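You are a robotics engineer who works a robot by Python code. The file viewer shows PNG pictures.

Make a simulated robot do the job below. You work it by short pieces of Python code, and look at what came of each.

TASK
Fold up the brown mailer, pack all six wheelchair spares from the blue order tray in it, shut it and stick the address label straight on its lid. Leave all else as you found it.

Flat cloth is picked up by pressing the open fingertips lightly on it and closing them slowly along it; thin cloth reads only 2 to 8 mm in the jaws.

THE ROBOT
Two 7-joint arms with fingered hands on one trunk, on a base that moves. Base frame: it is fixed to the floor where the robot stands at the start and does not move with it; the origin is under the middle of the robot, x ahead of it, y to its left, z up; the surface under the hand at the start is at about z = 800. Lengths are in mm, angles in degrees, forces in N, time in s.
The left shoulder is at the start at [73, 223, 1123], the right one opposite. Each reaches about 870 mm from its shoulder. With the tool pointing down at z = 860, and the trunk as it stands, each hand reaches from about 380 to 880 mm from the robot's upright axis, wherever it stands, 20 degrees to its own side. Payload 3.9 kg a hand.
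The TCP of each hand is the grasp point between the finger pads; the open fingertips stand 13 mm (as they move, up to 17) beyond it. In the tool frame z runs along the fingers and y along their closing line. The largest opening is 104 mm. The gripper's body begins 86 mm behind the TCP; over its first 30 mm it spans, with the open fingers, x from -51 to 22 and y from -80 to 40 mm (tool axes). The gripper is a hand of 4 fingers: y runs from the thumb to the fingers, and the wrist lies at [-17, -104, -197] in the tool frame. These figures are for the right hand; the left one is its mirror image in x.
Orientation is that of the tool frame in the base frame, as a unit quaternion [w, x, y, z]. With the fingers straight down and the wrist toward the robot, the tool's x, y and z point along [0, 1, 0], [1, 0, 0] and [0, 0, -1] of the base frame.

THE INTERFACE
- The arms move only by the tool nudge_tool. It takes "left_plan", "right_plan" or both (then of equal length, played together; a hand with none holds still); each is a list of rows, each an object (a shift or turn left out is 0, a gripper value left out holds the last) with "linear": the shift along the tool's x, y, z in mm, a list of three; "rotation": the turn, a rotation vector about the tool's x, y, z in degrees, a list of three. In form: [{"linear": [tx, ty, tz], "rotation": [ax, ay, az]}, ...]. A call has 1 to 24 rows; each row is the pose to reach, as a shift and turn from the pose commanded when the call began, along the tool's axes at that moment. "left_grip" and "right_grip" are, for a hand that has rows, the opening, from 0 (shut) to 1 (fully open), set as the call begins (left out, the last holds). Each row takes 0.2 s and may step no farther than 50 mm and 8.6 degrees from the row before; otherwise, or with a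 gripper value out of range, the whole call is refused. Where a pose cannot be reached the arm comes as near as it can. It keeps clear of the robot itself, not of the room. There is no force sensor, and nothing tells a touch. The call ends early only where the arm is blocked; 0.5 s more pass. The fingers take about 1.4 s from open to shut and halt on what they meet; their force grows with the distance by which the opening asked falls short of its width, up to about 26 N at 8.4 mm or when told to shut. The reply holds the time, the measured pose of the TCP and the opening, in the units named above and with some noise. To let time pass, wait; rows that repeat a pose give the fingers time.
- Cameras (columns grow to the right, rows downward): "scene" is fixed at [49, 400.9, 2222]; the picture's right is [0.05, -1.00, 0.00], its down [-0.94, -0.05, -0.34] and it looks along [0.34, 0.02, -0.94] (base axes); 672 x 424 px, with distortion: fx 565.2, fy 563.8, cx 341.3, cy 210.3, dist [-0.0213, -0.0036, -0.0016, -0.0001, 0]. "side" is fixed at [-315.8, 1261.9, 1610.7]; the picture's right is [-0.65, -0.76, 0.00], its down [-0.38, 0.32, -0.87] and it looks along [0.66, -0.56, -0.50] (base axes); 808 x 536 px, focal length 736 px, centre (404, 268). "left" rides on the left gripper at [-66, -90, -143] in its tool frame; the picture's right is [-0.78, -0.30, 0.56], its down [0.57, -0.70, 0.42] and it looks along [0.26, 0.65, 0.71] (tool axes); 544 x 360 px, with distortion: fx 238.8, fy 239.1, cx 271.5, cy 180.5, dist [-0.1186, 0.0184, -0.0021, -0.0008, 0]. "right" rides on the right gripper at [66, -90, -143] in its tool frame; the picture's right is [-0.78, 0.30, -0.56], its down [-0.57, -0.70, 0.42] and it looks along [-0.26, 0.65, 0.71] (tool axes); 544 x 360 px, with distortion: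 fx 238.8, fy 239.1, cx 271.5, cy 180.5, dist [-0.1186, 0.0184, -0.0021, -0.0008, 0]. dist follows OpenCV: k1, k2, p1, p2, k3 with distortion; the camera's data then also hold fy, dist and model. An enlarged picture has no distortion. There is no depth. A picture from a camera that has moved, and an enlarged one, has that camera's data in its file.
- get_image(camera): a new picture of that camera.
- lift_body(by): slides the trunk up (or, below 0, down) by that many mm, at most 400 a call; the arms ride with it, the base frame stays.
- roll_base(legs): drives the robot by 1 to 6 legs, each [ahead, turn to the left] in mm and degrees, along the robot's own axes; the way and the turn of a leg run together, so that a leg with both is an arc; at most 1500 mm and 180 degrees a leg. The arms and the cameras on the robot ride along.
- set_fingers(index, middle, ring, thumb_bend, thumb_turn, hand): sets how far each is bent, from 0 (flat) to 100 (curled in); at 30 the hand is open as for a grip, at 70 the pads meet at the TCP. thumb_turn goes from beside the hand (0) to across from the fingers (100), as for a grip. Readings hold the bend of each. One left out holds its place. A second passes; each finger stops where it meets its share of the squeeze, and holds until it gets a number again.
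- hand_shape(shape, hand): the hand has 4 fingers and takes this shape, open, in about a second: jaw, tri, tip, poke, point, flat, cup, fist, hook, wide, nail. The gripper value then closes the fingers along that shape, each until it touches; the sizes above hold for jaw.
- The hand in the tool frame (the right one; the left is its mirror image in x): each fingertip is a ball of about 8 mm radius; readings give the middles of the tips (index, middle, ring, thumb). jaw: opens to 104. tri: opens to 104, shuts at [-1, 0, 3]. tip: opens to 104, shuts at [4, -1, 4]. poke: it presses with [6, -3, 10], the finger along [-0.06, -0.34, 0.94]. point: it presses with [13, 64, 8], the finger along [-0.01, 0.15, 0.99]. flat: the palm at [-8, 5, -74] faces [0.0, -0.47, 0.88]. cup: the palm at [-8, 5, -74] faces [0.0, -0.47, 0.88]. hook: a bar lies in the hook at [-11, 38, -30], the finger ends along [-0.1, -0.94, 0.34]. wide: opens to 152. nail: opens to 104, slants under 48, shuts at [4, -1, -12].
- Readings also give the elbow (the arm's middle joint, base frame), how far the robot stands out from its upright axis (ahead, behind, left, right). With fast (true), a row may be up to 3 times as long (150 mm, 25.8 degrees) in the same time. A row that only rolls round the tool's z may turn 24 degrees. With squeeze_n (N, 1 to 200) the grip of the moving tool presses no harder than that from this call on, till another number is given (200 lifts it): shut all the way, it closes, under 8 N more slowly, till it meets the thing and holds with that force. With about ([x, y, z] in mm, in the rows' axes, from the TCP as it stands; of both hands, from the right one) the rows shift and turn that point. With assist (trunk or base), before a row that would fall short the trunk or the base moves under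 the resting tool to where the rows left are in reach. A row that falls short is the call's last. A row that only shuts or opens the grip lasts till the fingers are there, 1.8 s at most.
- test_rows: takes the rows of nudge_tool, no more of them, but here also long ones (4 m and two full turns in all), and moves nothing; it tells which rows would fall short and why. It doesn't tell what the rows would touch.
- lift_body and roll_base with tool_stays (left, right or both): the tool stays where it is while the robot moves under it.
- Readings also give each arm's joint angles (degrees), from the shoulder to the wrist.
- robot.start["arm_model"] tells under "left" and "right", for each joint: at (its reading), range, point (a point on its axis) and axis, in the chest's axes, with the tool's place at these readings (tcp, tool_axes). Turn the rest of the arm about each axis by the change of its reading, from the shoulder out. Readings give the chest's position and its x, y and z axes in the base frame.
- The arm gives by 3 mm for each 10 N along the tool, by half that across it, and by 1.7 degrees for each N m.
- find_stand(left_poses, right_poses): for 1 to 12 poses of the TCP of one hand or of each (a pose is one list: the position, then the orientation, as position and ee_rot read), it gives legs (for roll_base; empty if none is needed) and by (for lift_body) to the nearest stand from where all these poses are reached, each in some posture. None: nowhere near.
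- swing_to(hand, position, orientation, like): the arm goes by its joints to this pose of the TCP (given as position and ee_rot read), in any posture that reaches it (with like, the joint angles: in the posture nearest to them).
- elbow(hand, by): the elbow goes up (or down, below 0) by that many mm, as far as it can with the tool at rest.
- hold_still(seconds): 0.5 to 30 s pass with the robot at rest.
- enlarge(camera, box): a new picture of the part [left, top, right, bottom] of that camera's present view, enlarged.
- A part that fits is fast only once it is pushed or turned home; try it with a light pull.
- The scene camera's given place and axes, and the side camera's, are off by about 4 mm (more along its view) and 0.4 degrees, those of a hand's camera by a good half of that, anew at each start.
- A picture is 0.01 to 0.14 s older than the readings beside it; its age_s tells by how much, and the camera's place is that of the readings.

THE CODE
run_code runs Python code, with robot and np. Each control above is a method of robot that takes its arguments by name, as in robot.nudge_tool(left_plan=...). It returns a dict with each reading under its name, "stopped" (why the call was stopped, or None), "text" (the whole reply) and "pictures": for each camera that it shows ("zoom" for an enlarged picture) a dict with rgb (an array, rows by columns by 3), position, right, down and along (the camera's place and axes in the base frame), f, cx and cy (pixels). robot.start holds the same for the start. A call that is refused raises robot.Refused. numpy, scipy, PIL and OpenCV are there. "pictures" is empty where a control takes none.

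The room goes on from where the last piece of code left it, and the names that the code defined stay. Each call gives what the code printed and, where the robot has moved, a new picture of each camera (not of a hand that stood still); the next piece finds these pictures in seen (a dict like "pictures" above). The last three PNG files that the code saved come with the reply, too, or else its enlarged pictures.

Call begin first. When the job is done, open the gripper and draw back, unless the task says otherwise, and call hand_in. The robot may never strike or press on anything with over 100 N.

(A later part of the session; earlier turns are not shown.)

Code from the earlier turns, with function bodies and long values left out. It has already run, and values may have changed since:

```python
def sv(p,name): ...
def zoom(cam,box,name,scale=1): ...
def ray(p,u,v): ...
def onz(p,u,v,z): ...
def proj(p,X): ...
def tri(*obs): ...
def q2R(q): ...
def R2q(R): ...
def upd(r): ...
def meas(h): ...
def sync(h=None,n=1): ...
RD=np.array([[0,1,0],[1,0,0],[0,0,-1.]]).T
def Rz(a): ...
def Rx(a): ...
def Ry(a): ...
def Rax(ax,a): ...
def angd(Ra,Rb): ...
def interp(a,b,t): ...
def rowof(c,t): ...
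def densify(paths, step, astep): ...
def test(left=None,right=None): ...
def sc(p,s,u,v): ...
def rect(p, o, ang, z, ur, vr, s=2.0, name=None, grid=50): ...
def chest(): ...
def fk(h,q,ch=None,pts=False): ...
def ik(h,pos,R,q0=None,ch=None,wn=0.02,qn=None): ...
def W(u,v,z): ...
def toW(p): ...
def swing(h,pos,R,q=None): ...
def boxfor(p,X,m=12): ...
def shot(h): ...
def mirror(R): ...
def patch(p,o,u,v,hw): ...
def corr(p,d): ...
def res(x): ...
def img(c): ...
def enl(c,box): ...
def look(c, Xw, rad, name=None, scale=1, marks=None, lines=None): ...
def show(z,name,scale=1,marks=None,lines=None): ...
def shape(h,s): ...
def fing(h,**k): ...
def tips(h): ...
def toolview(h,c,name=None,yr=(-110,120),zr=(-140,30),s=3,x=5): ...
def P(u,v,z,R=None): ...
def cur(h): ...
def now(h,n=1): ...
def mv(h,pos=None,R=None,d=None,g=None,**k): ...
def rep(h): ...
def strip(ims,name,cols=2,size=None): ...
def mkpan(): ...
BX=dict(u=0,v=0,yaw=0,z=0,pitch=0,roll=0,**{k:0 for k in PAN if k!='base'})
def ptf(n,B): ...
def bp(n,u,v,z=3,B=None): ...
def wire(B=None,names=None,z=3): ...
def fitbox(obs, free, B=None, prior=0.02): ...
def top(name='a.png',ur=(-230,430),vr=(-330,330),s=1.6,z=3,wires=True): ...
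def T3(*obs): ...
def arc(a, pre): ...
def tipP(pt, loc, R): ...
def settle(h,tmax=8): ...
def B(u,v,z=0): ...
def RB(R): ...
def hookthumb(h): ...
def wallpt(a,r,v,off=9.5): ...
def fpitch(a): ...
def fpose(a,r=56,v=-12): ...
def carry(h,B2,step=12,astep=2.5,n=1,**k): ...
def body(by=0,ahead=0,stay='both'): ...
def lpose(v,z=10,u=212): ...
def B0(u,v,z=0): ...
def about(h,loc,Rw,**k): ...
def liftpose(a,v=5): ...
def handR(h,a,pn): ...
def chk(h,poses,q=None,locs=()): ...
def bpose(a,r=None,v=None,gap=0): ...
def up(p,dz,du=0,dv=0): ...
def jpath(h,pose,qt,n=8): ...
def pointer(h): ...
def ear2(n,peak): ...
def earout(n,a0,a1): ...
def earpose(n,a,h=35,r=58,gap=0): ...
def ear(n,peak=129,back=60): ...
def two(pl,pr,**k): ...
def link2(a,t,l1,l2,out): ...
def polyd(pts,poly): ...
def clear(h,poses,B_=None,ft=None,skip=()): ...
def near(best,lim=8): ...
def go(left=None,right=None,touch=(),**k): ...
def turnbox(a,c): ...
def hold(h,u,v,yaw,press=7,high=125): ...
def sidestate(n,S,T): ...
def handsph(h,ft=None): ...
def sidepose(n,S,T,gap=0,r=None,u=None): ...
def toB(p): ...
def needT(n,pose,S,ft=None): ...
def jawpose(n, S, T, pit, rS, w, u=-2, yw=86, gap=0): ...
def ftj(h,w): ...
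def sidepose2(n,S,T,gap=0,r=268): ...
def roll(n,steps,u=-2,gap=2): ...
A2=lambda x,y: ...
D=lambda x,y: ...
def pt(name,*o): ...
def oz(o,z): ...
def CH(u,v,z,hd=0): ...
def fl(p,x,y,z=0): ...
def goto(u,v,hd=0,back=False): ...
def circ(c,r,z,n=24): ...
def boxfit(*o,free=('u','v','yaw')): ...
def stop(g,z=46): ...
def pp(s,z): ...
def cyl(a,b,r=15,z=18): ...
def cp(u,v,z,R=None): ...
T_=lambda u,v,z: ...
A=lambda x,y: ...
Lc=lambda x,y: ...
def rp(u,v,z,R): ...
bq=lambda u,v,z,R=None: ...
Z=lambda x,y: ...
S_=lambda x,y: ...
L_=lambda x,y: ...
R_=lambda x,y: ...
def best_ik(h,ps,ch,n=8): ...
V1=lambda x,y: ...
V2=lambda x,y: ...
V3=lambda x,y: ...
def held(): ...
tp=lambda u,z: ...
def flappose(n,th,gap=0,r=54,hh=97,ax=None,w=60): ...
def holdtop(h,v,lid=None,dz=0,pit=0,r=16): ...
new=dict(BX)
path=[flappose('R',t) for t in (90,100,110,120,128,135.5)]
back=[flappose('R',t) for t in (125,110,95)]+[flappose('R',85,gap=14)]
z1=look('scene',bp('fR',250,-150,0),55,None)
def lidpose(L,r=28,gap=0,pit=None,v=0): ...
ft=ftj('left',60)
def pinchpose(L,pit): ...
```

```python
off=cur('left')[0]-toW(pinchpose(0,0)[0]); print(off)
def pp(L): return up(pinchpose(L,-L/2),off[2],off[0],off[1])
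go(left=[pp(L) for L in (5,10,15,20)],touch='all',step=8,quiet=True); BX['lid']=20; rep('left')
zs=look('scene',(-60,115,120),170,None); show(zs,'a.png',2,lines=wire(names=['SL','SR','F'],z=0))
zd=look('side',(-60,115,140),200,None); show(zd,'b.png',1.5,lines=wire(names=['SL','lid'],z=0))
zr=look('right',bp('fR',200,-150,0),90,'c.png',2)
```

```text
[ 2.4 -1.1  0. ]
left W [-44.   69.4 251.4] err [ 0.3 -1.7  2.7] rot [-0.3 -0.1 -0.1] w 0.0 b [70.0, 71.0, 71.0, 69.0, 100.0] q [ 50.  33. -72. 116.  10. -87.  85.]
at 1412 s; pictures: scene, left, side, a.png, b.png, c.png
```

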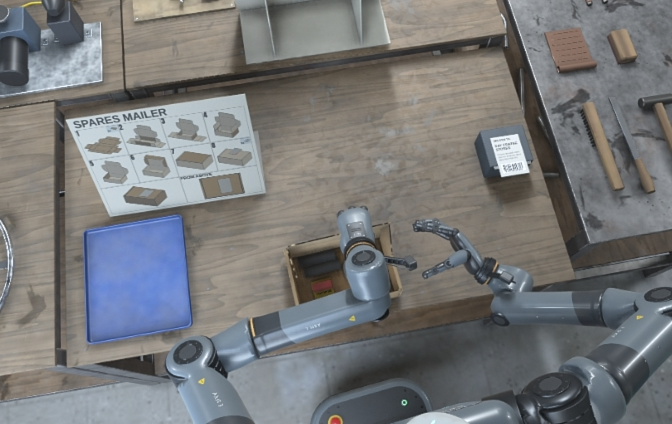

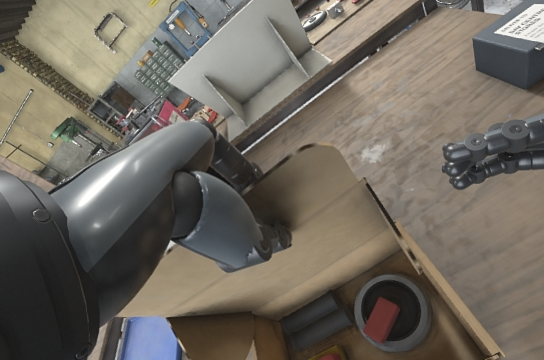

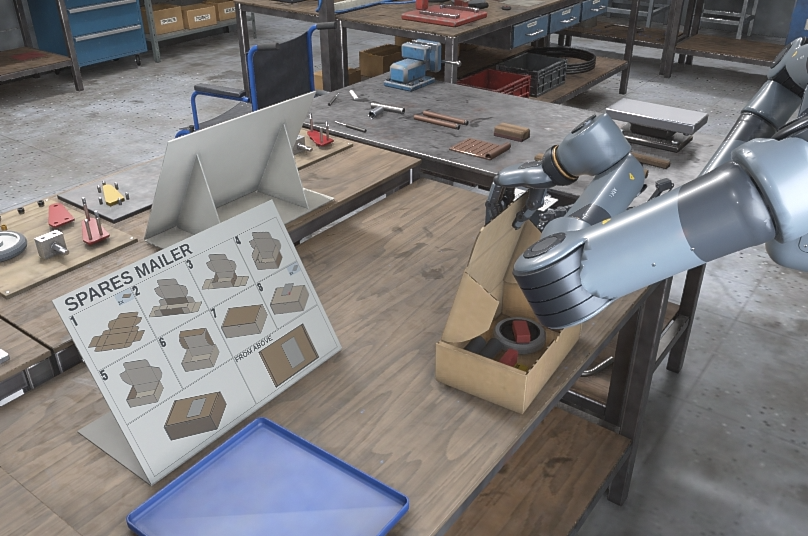

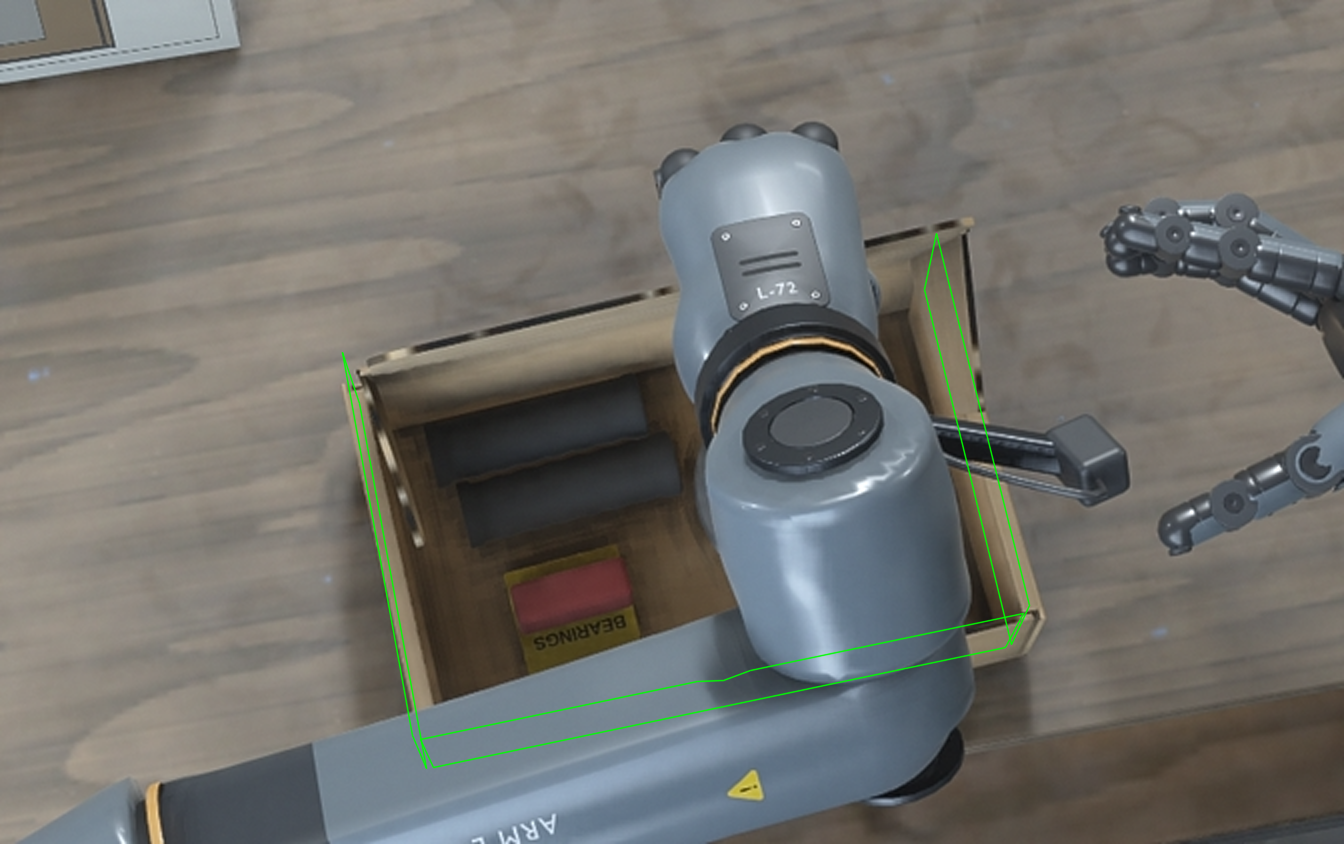

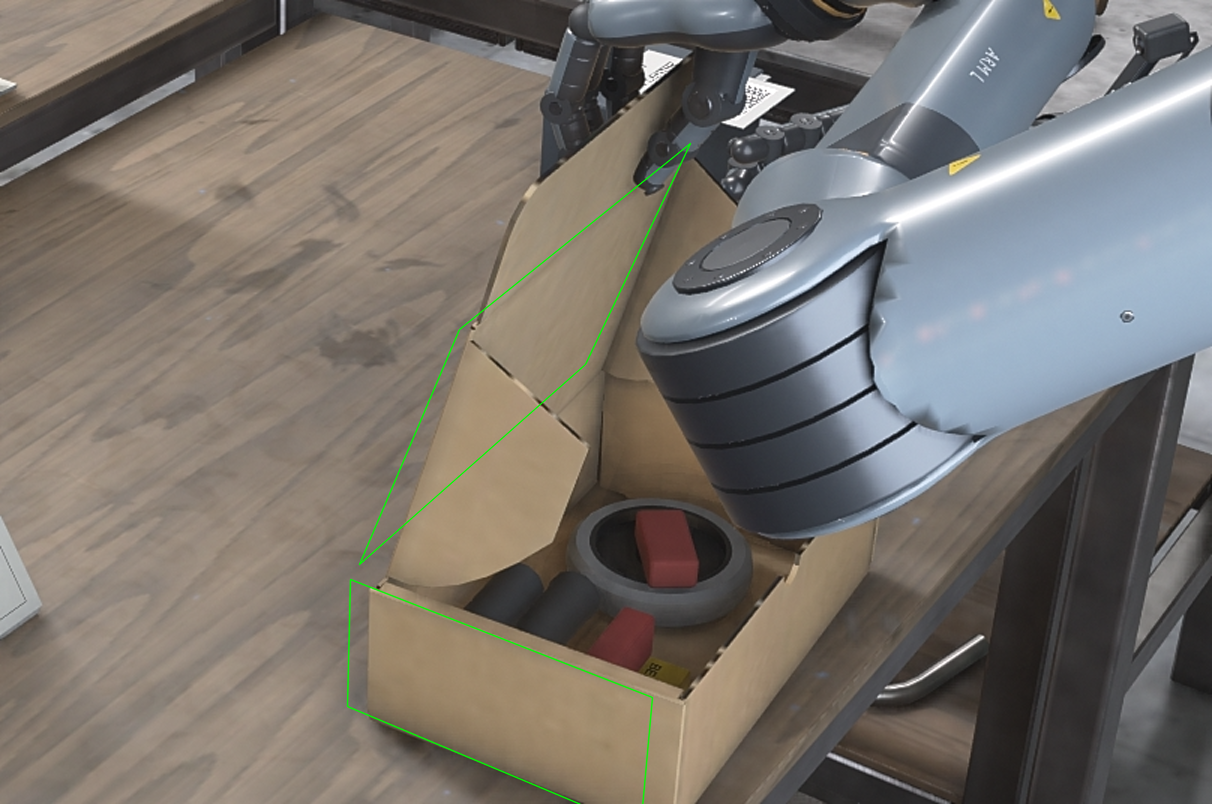

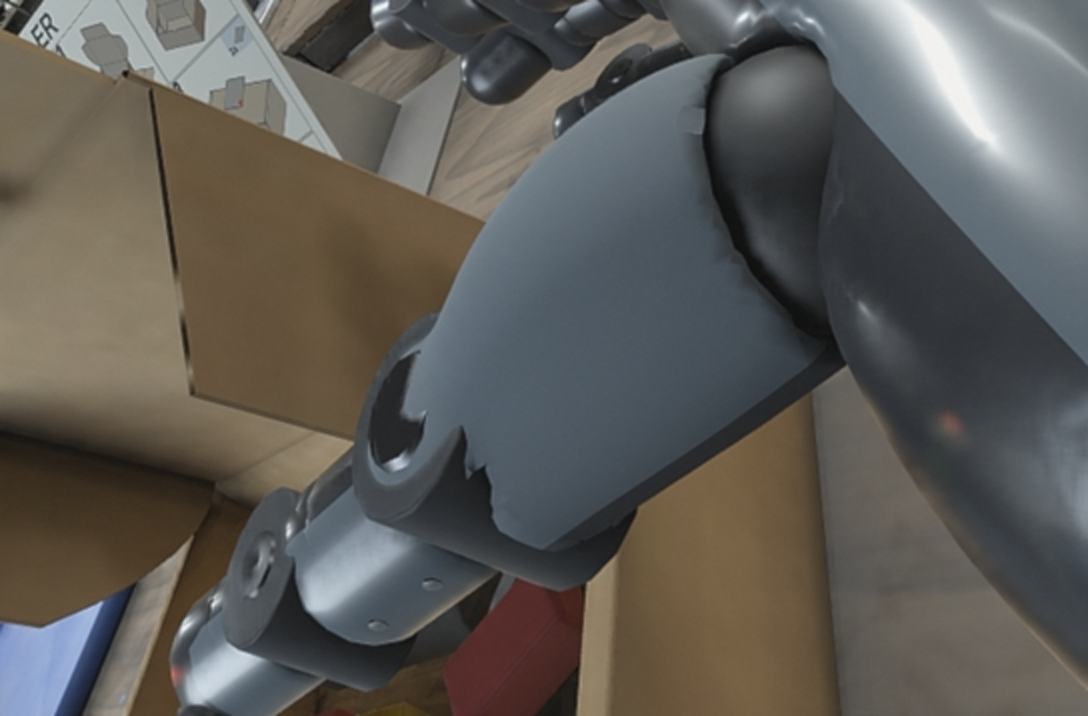

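```python
b=fitbox([(zs,2,1043,611,'SR',-82,-205,0),(zs,2,343,385,'SL',82,205,0),
 (zd,1.5,681,701,'SL',-82,205,0),(zd,1.5,370,590,'SL',82,205,0)],['u','v','yaw'])
b=fitbox([(zd,1.5,473,326,'lid',318.5,116.5,0),(zs,2,972,220,'lid',318.5,-116.5,0),(zd,1.5,587,443,'fL',287,185,0)],['lid','fL'],B=b)
BX.update(b)
za=look('left',bp('fR',190,-150,0),55,'a.png',2)
zb=look('scene',bp('fL',190,150,0),50,'b.png',2)
zc=look('side',bp('fL',190,150,0),60,'c.png',1.5)
```

```text
{'u': -81.7, 'v': 113.0, 'yaw': 3.3} res [-0.7 -0.1  0.  -0.8  0.7  0.3  0.4 -0.2]
{'lid': 17.2, 'fL': 100.8} res [-1.6  0.8 -4.   0.1  1.9  1.1]
at 1412 s; pictures: a.png, b.png, c.png
```

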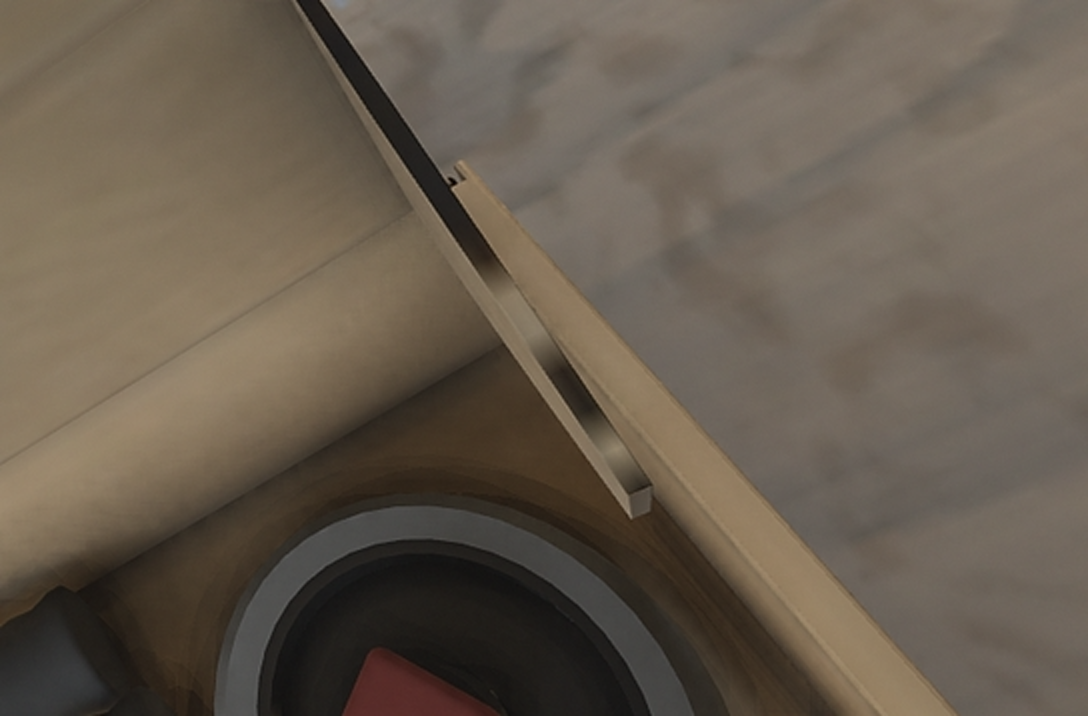

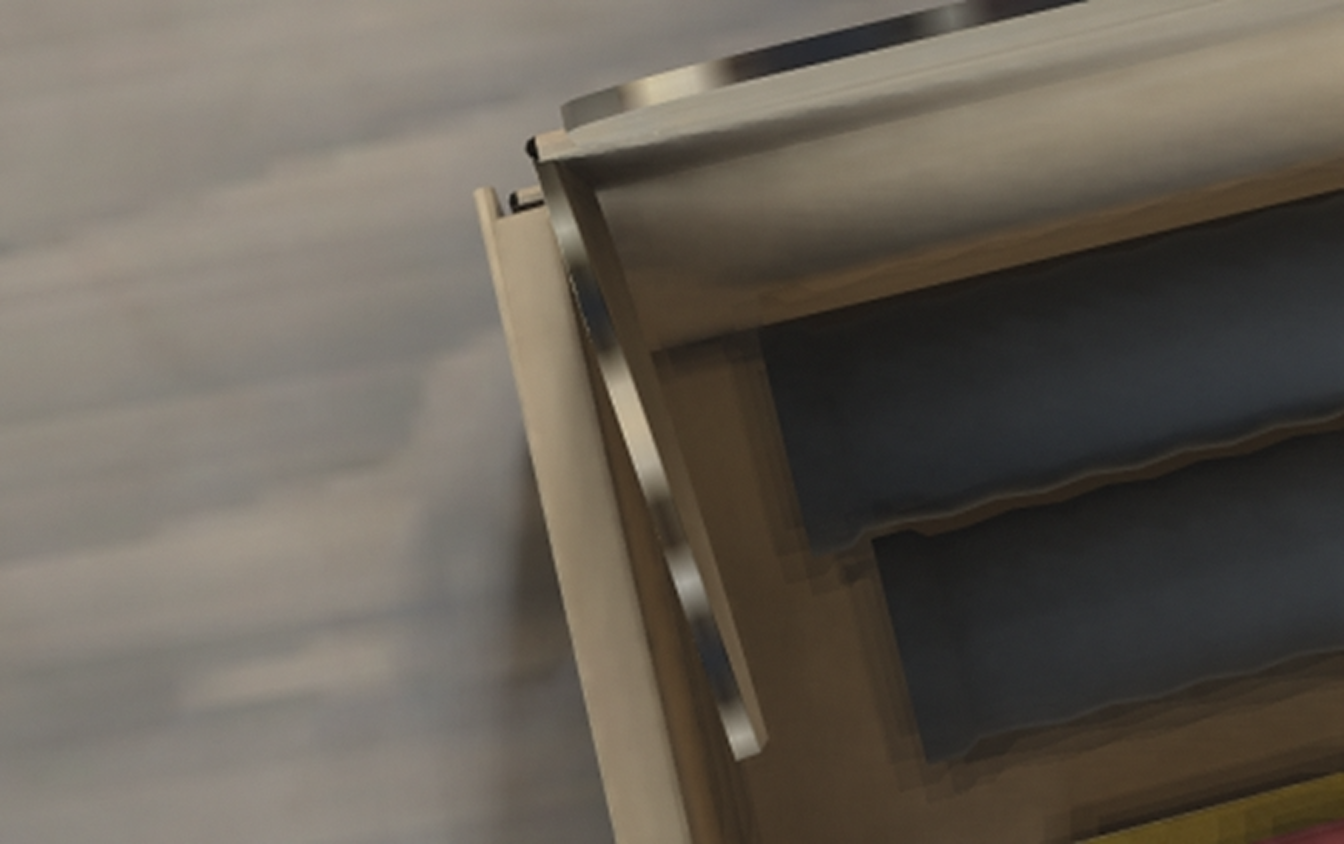

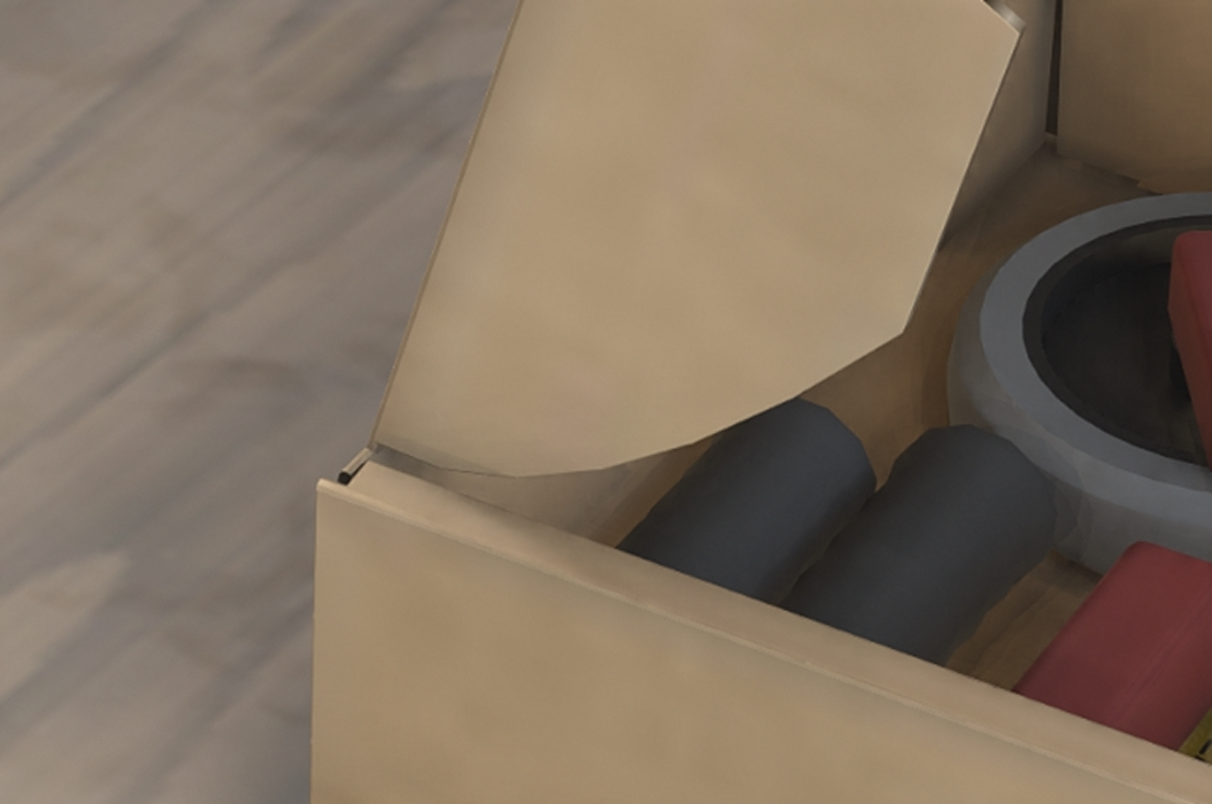

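```python
BX.update(fL=98)
def arcfrom(h,L0,Ls,pits,shift=None):
    # move the present commanded grip point round the present hinge
    p,R=cur(h); g=p+R@np.array([0,0,3.]); hp=bp('lid',160.5,0,1.5); ax=Rz(BX['yaw'])@np.array([0,-1,0.]); out=[]
    for i,(L,pit) in enumerate(zip(Ls,pits)):
        q=hp+Rax(ax,L-L0)@(g-hp)+(0 if shift is None else np.array(shift)*(i+1)/len(Ls))
        out.append(tipP(q,[0,0,3],RB(Ry(pit)@RD)))
    return out
path=arcfrom('left',17.2,[21,25,29,33],[-11,-13,-15,-17])
print([toW(p[0]).round() for p in path])
go(left=path,touch='all',step=8,quiet=True); BX['lid']=33; rep('left')
zs=look('scene',(-60,115,120),170,None); show(zs,'a.png',2,lines=wire(names=['SL','SR','F'],z=0))
zd=look('side',(-60,115,140),200,None); show(zd,'b.png',1.5,lines=wire(names=['SL','lid'],z=0))
za=look('left',bp('fR',220,-150,0),70,'c.png',2)
```

```text
[array([-55.,  71., 245.]), array([-66.,  70., 241.]), array([-77.,  69., 235.]), array([-88.,  69., 230.])]
left W [-88.7  67.3 232.5] err [-1.1 -1.4  3. ] rot [ 0.1 -0.6 -0.3] w 0.0 b [71.0, 71.0, 71.0, 69.0, 100.0] q [ 46.  32. -81. 120.  -5. -92.  93.]
at 1413 s; pictures: scene, left, side, a.png, b.png, c.png
```

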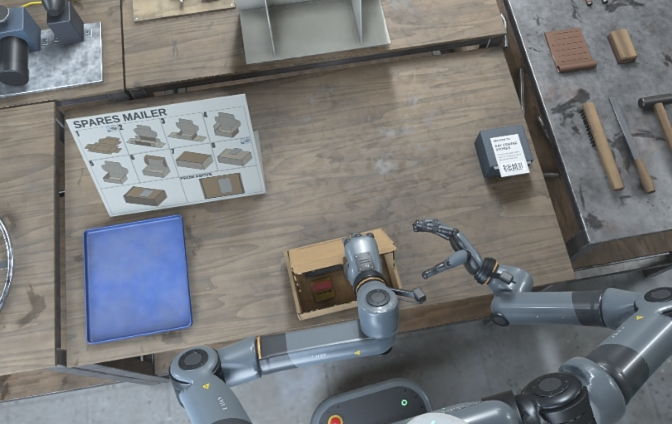

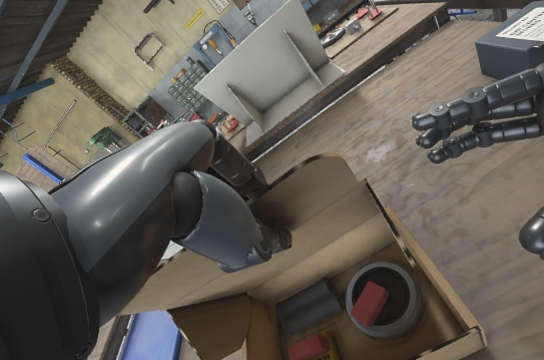

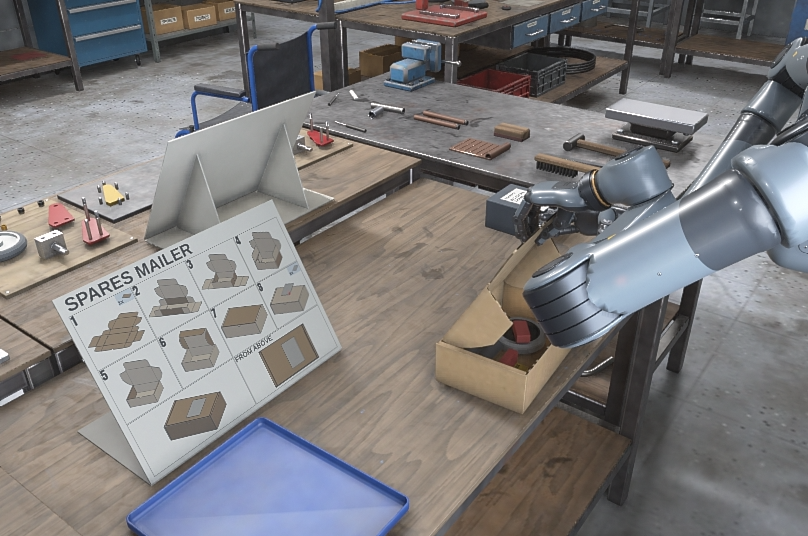

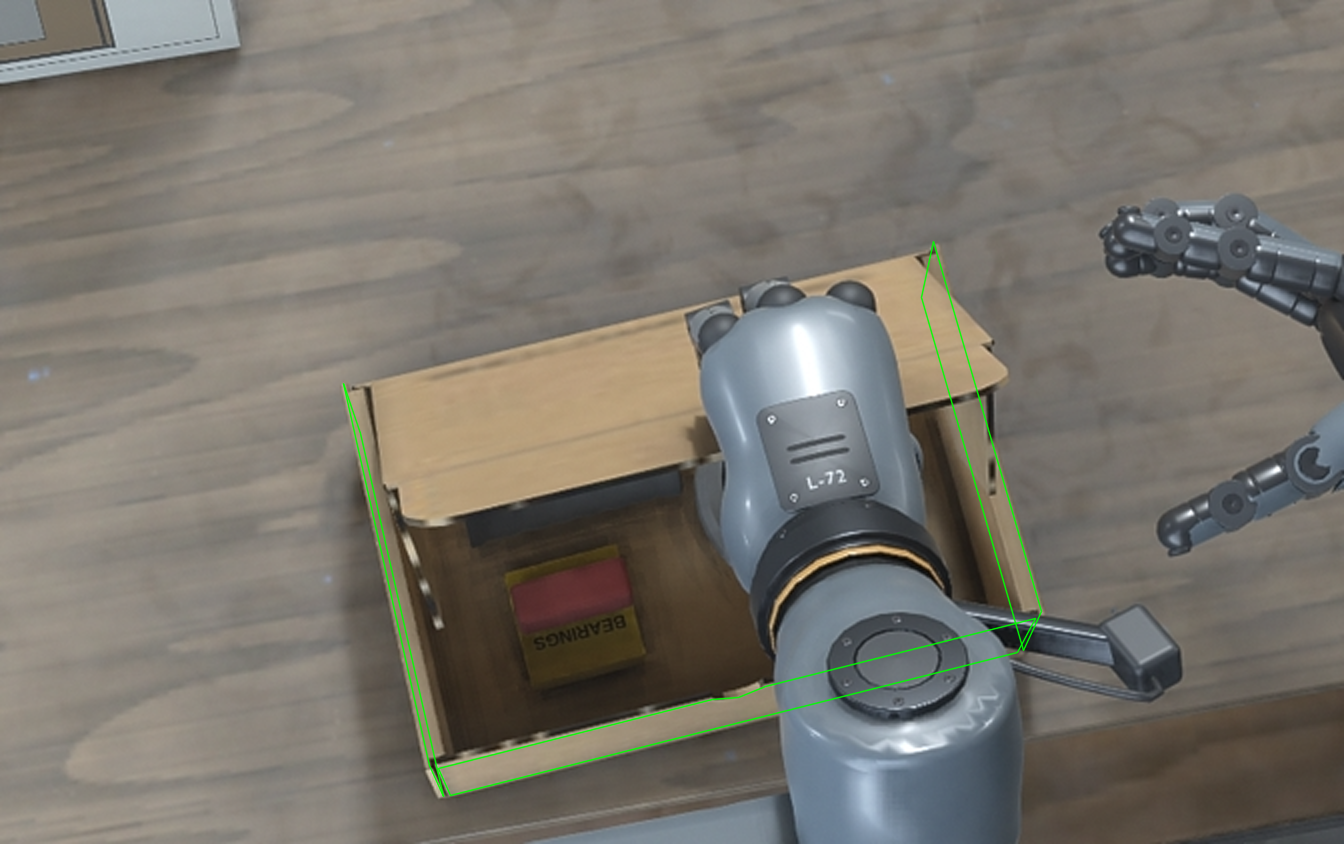

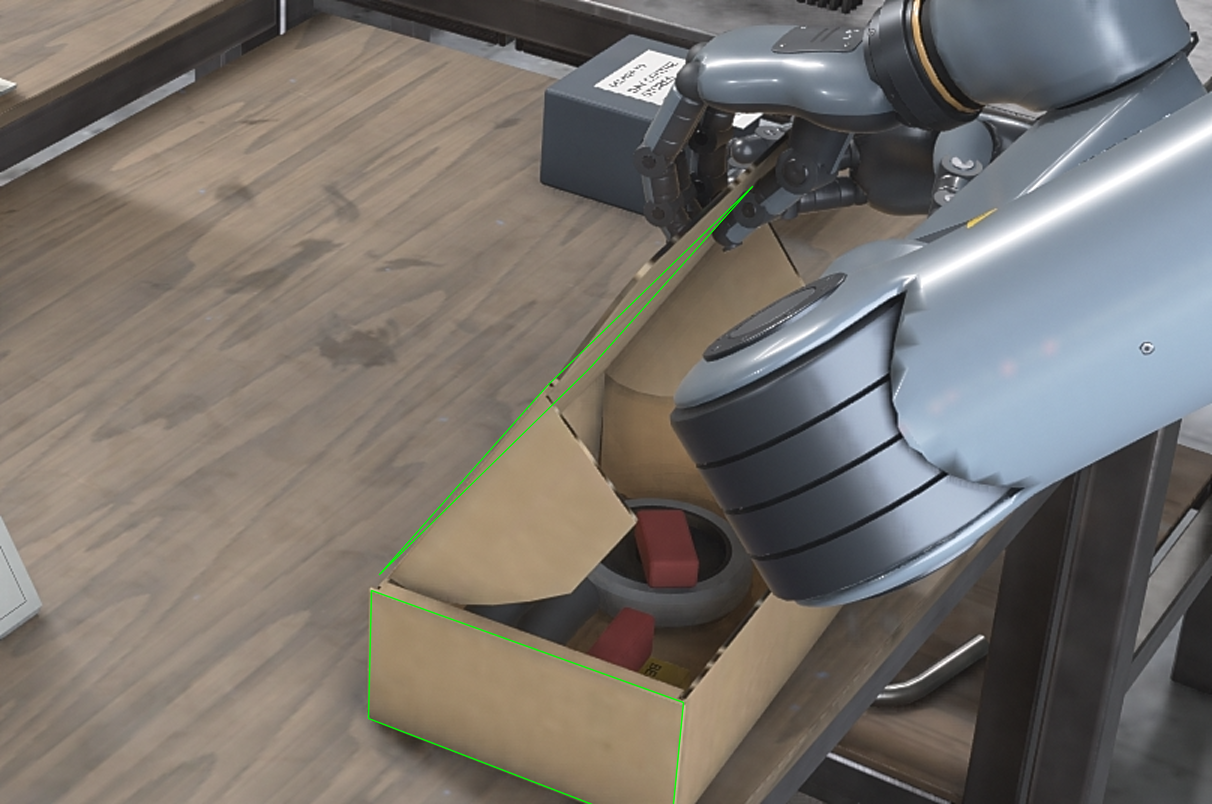

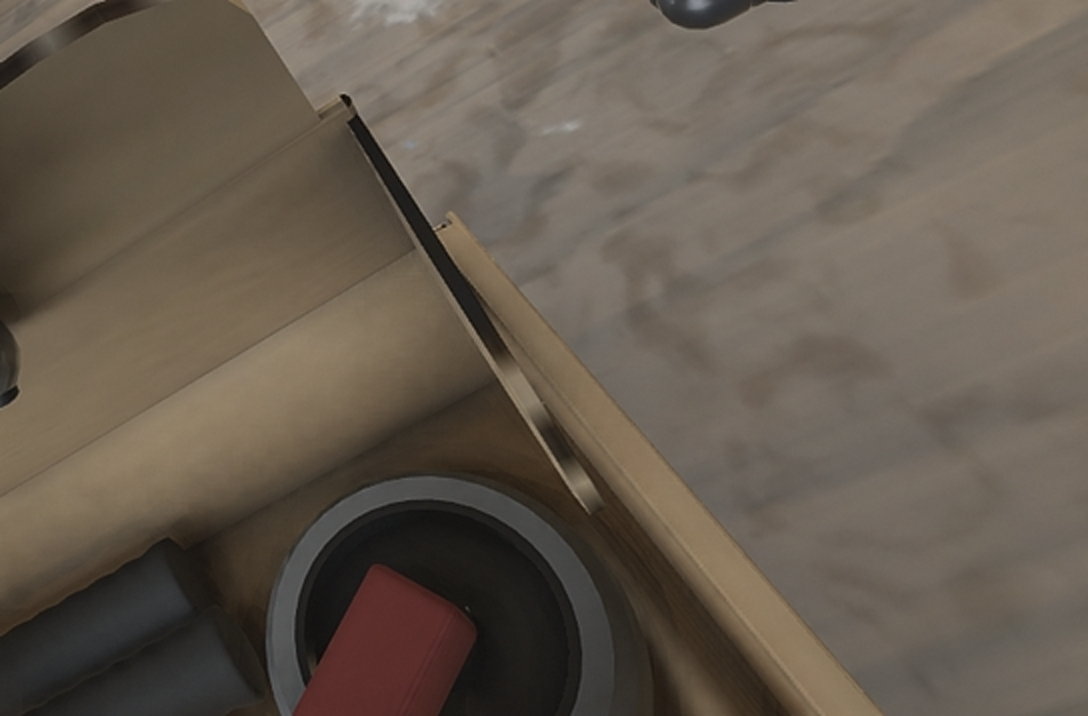

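```python
path=arcfrom('left',33,[38,44,50,56],[-21,-26,-31,-37])
chk('left',path)
go(left=path,touch='all',step=8,quiet=True); BX['lid']=56; rep('left')
zs=look('scene',(-60,115,120),170,None); show(zs,'a.png',2,lines=wire(names=['SL','SR','F'],z=0))
zd=look('side',(-60,115,140),200,None); show(zd,'b.png',1.5,lines=wire(names=['SL','lid'],z=0))
za=look('left',bp('fR',240,-160,0),70,'c.png',2)
```

```text
[ 45.  32. -85. 119. -12. -92.  96.] e0/0 wr [-269.   75.  367.] el [-311.  419.  359.] cam [-231.   -6.  322.] []
[ 44.  32. -90. 118. -21. -93. 100.] e0/0 wr [-295.   73.  340.] el [-318.  418.  352.] cam [-254.   -7.  299.] []
[ 42.  31. -95. 116. -28. -95. 104.] e0/0 wr [-318.   72.  311.] el [-324.  416.  344.] cam [-274.   -8.  273.] []
[ 41.  30. -99. 111. -37. -96. 108.] e0/0 wr [-341.   71.  276.] el [-329.  410.  336.] cam [-292.   -9.  242.] []
left W [-143.   64.  185.] err [-4.8 -1.8  2.8] rot [ 0.1 -0.3 -0.3] w 0.0 b [71.0, 71.0, 71.0, 69.0, 100.0] q [  42.   30. -100.  112.  -37.  -97.  108.]
at 1416 s; pictures: scene, left, side, a.png, b.png, c.png
```

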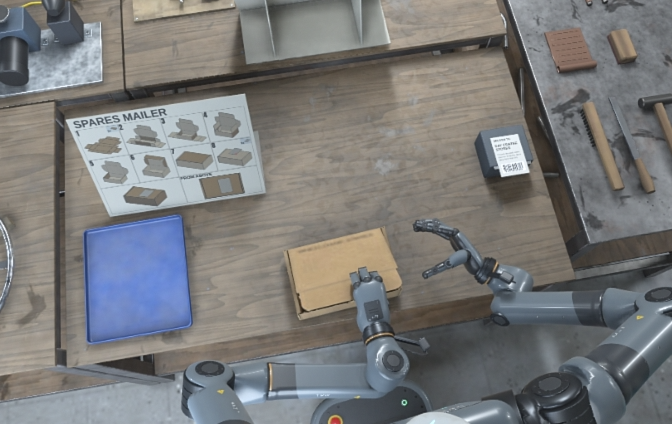

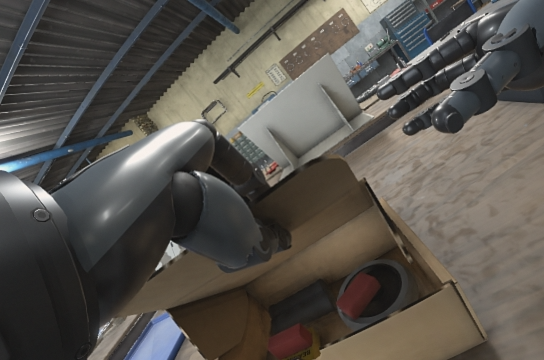

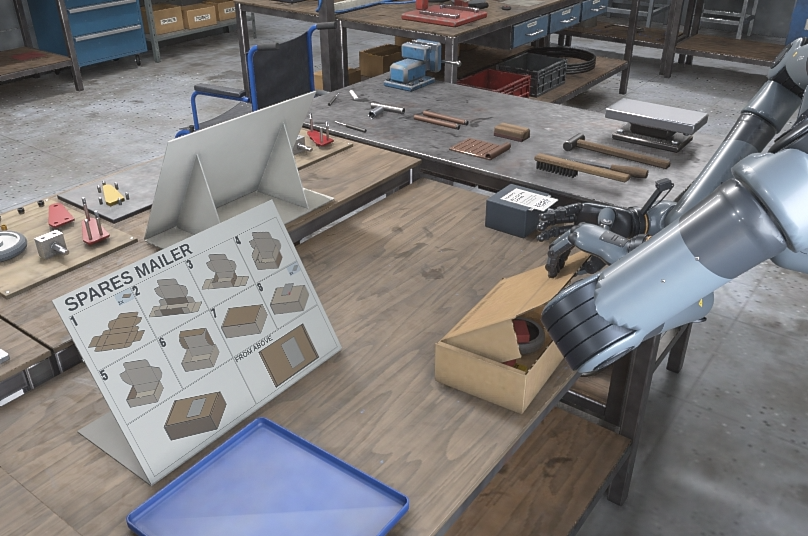

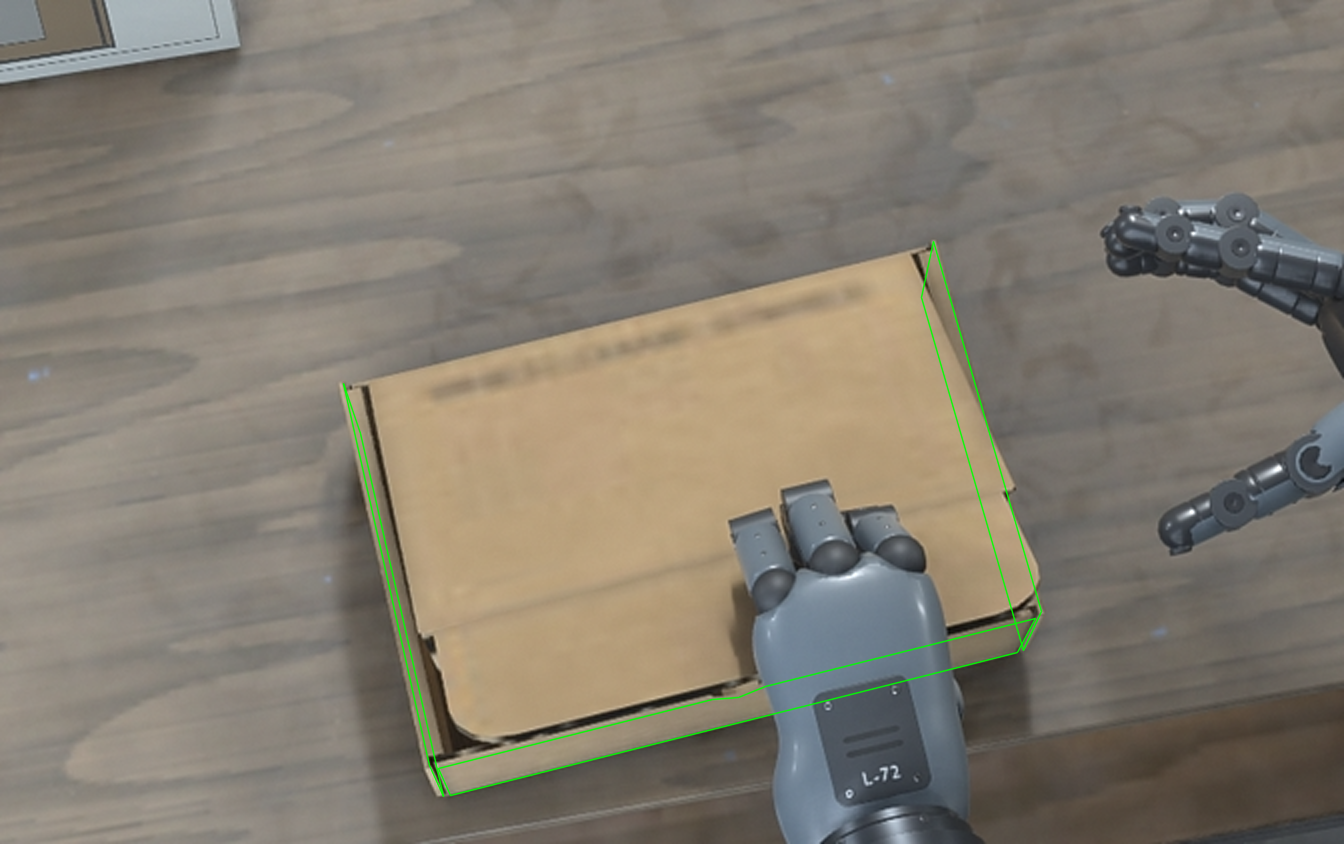

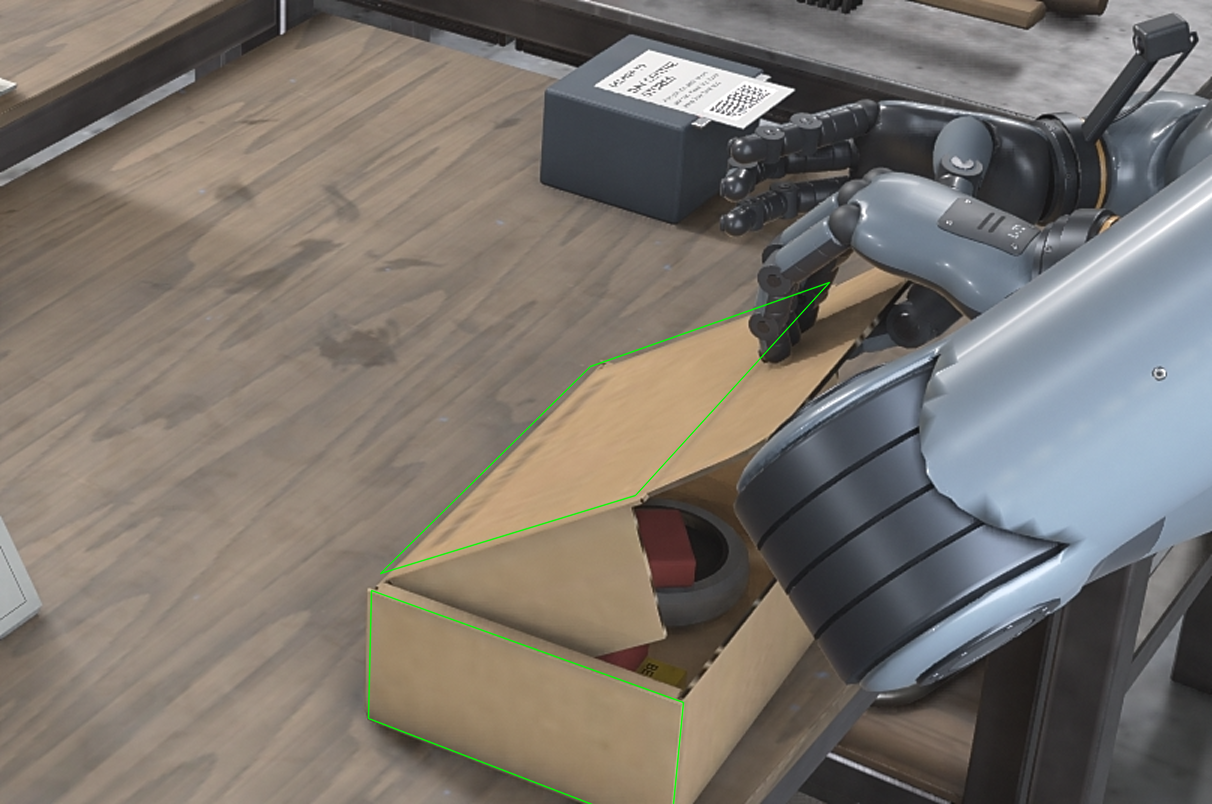

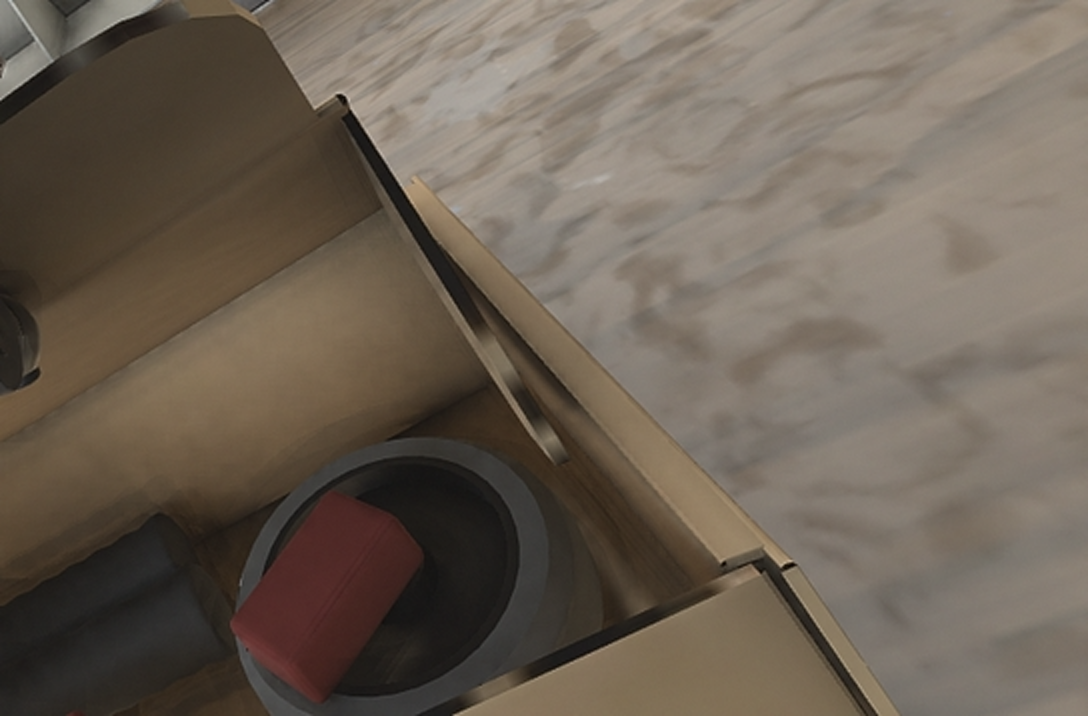

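```python
mv('left',d=[-3.5,0,2.3],touch='all',step=4)
path=arcfrom('left',56.5,[62,68,75],[-42,-48,-54])
chk('left',path)
for p,L in zip(path,[62,68,75]):
    c=clear('left',[p],dict(BX,lid=L),None); print(L,{k:v[:2] for k,v in c.items() if v[0]<25})
go(left=path,touch=('T','lid'),step=8,quiet=True); BX['lid']=75; rep('left')
zd=look('side',(-80,115,100),170,None); show(zd,'b.png',1.5,lines=wire(names=['SL','lid'],z=0))
za=look('left',bp('base',0,0,40),130,'c.png',2)
```

```text
[  40.   28. -103.  108.  -43.  -99.  112.] e0/0 wr [-361.   70.  246.] el [-332.  403.  327.] cam [-309.  -10.  216.] []
[  39.   25. -107.  101.  -49. -101.  116.] e0/0 wr [-376.   69.  207.] el [-338.  393.  317.] cam [-322.  -11.  182.] []
[  37.   22. -110.   92.  -54. -104.  121.] e0/0 wr [-388.   68.  164.] el [-345.  378.  306.] cam [-331.  -11.  144.] []
62 {'lid': (6.5, 'indextip'), 'T': (-4.5, 'thumb')}
68 {'lid': (6.5, 'indextip'), 'T': (-4.5, 'thumb')}
75 {'lid': (6.4, 'indextip'), 'T': (-4.8, 'thumb')}
left W [-168.    64.5  133.7] err [-1.   0.3  0.5] rot [ 0.2 -0.3 -0.2] w 0.0 b [71.0, 71.0, 71.0, 69.0, 100.0] q [  33.   23. -106.   92.  -58. -100.  119.]
at 1419 s; pictures: scene, left, side, b.png, c.png
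```

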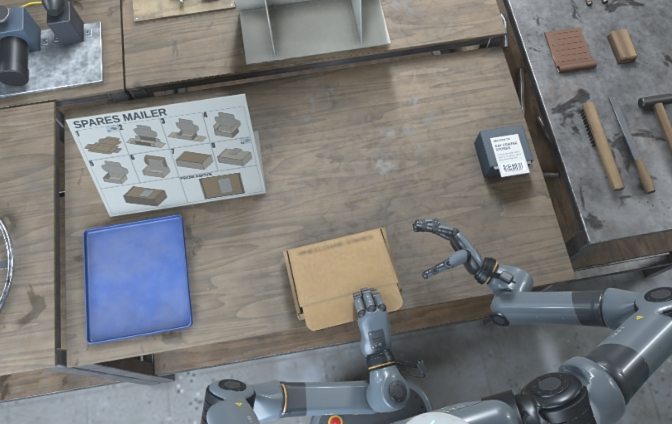

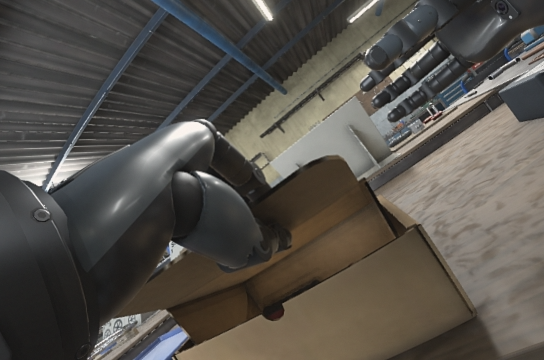

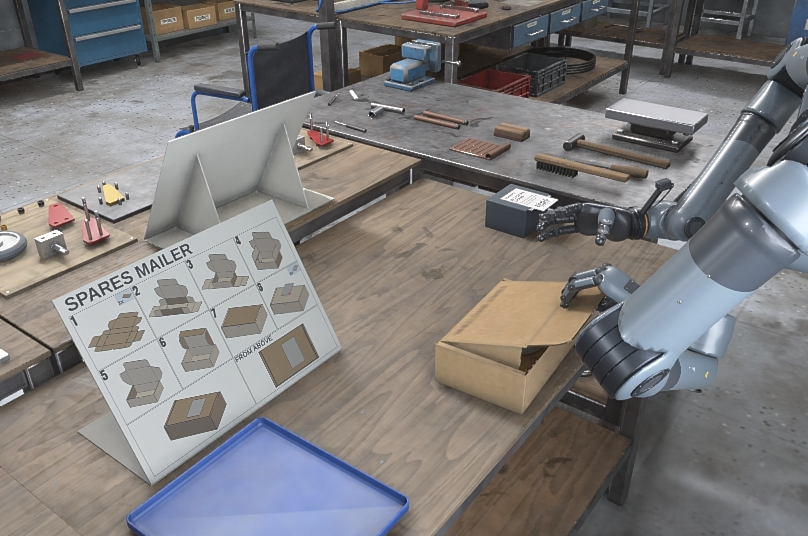

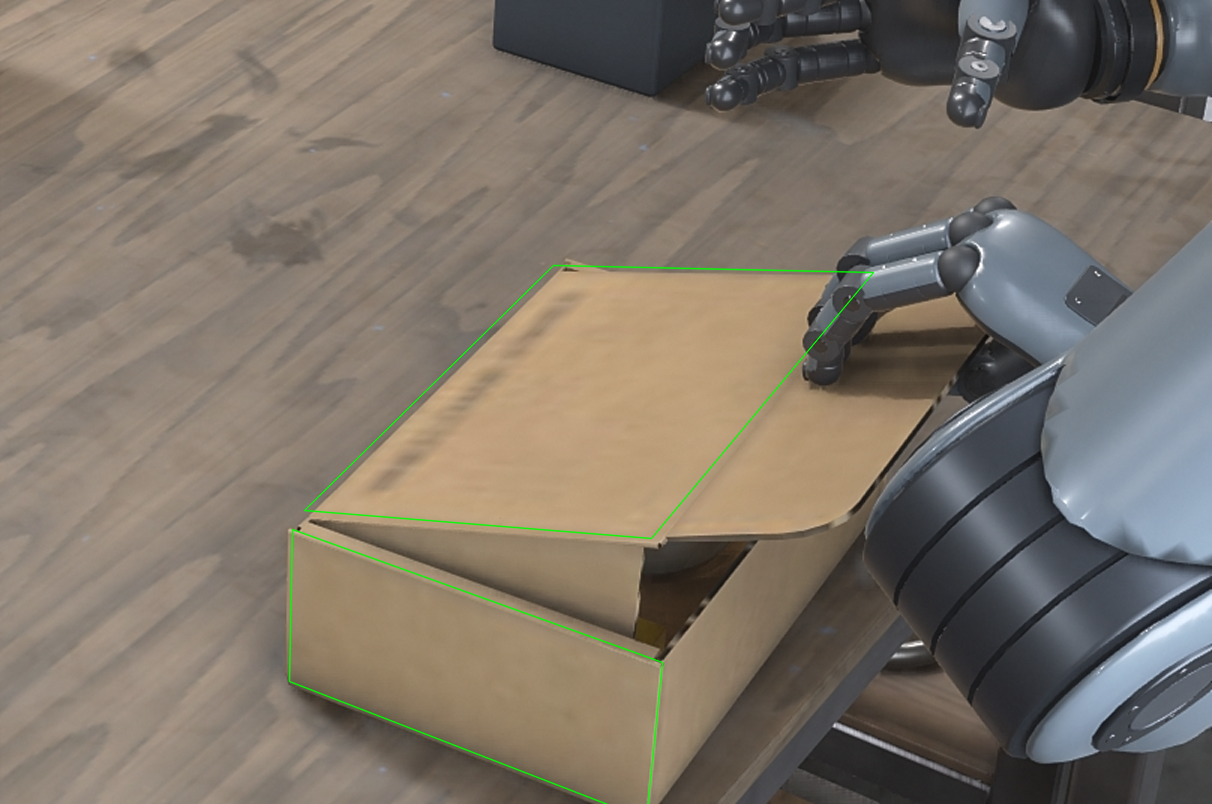

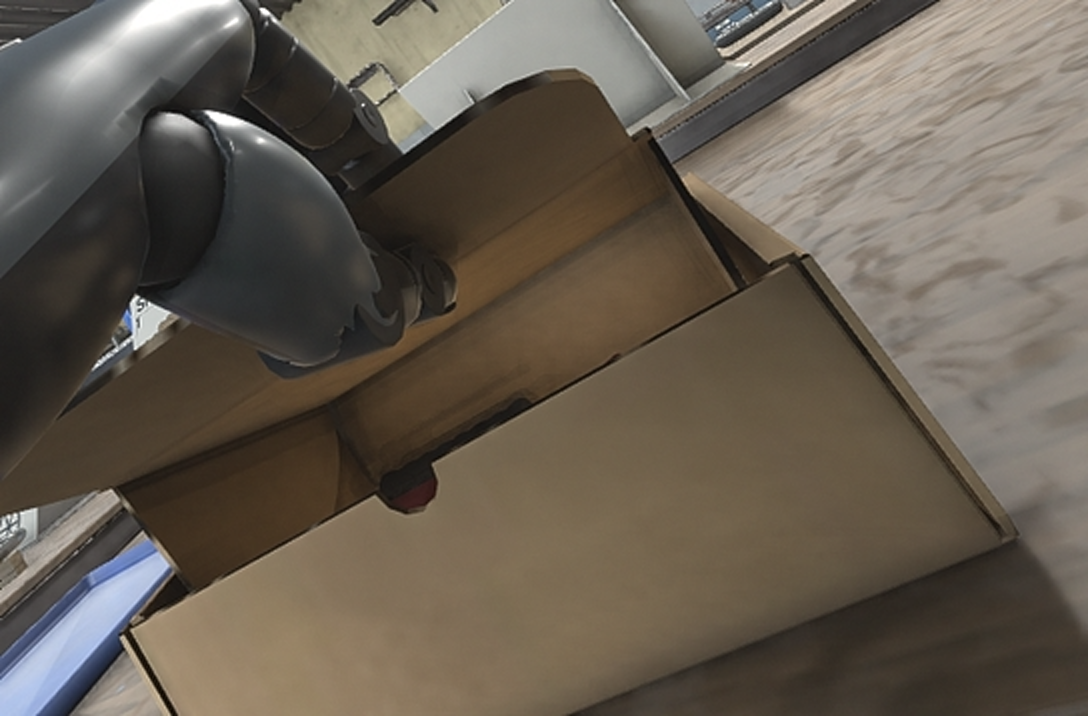

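```python
path=arcfrom('left',75.5,[68,61,54,48],[-50,-45,-40,-36])
go(left=path,touch=('T','lid'),step=10,quiet=True); BX['lid']=48
mv('left',g=1,squeeze_n=200,touch='all'); settle('left'); rep('left')
zd=look('side',(-60,115,140),200,None); show(zd,'b.png',1.5,lines=wire(names=['SL','lid','T'],z=0))
zs=look('scene',(-60,115,120),170,None); show(zs,'a.png',2,lines=wire(names=['SL','SR','F','lid','T'],z=0))
```

```text
left W [-125.1   67.6  208.3] err [-1.   0.8  2.5] rot [ 0.2 -0.2 -0. ] w 104.1 b [30.0, 30.0, 30.0, 34.0, 98.0] q [ 38.  31. -93. 114. -37. -94. 101.]
at 1425 s; pictures: scene, left, side, b.png, a.png
```

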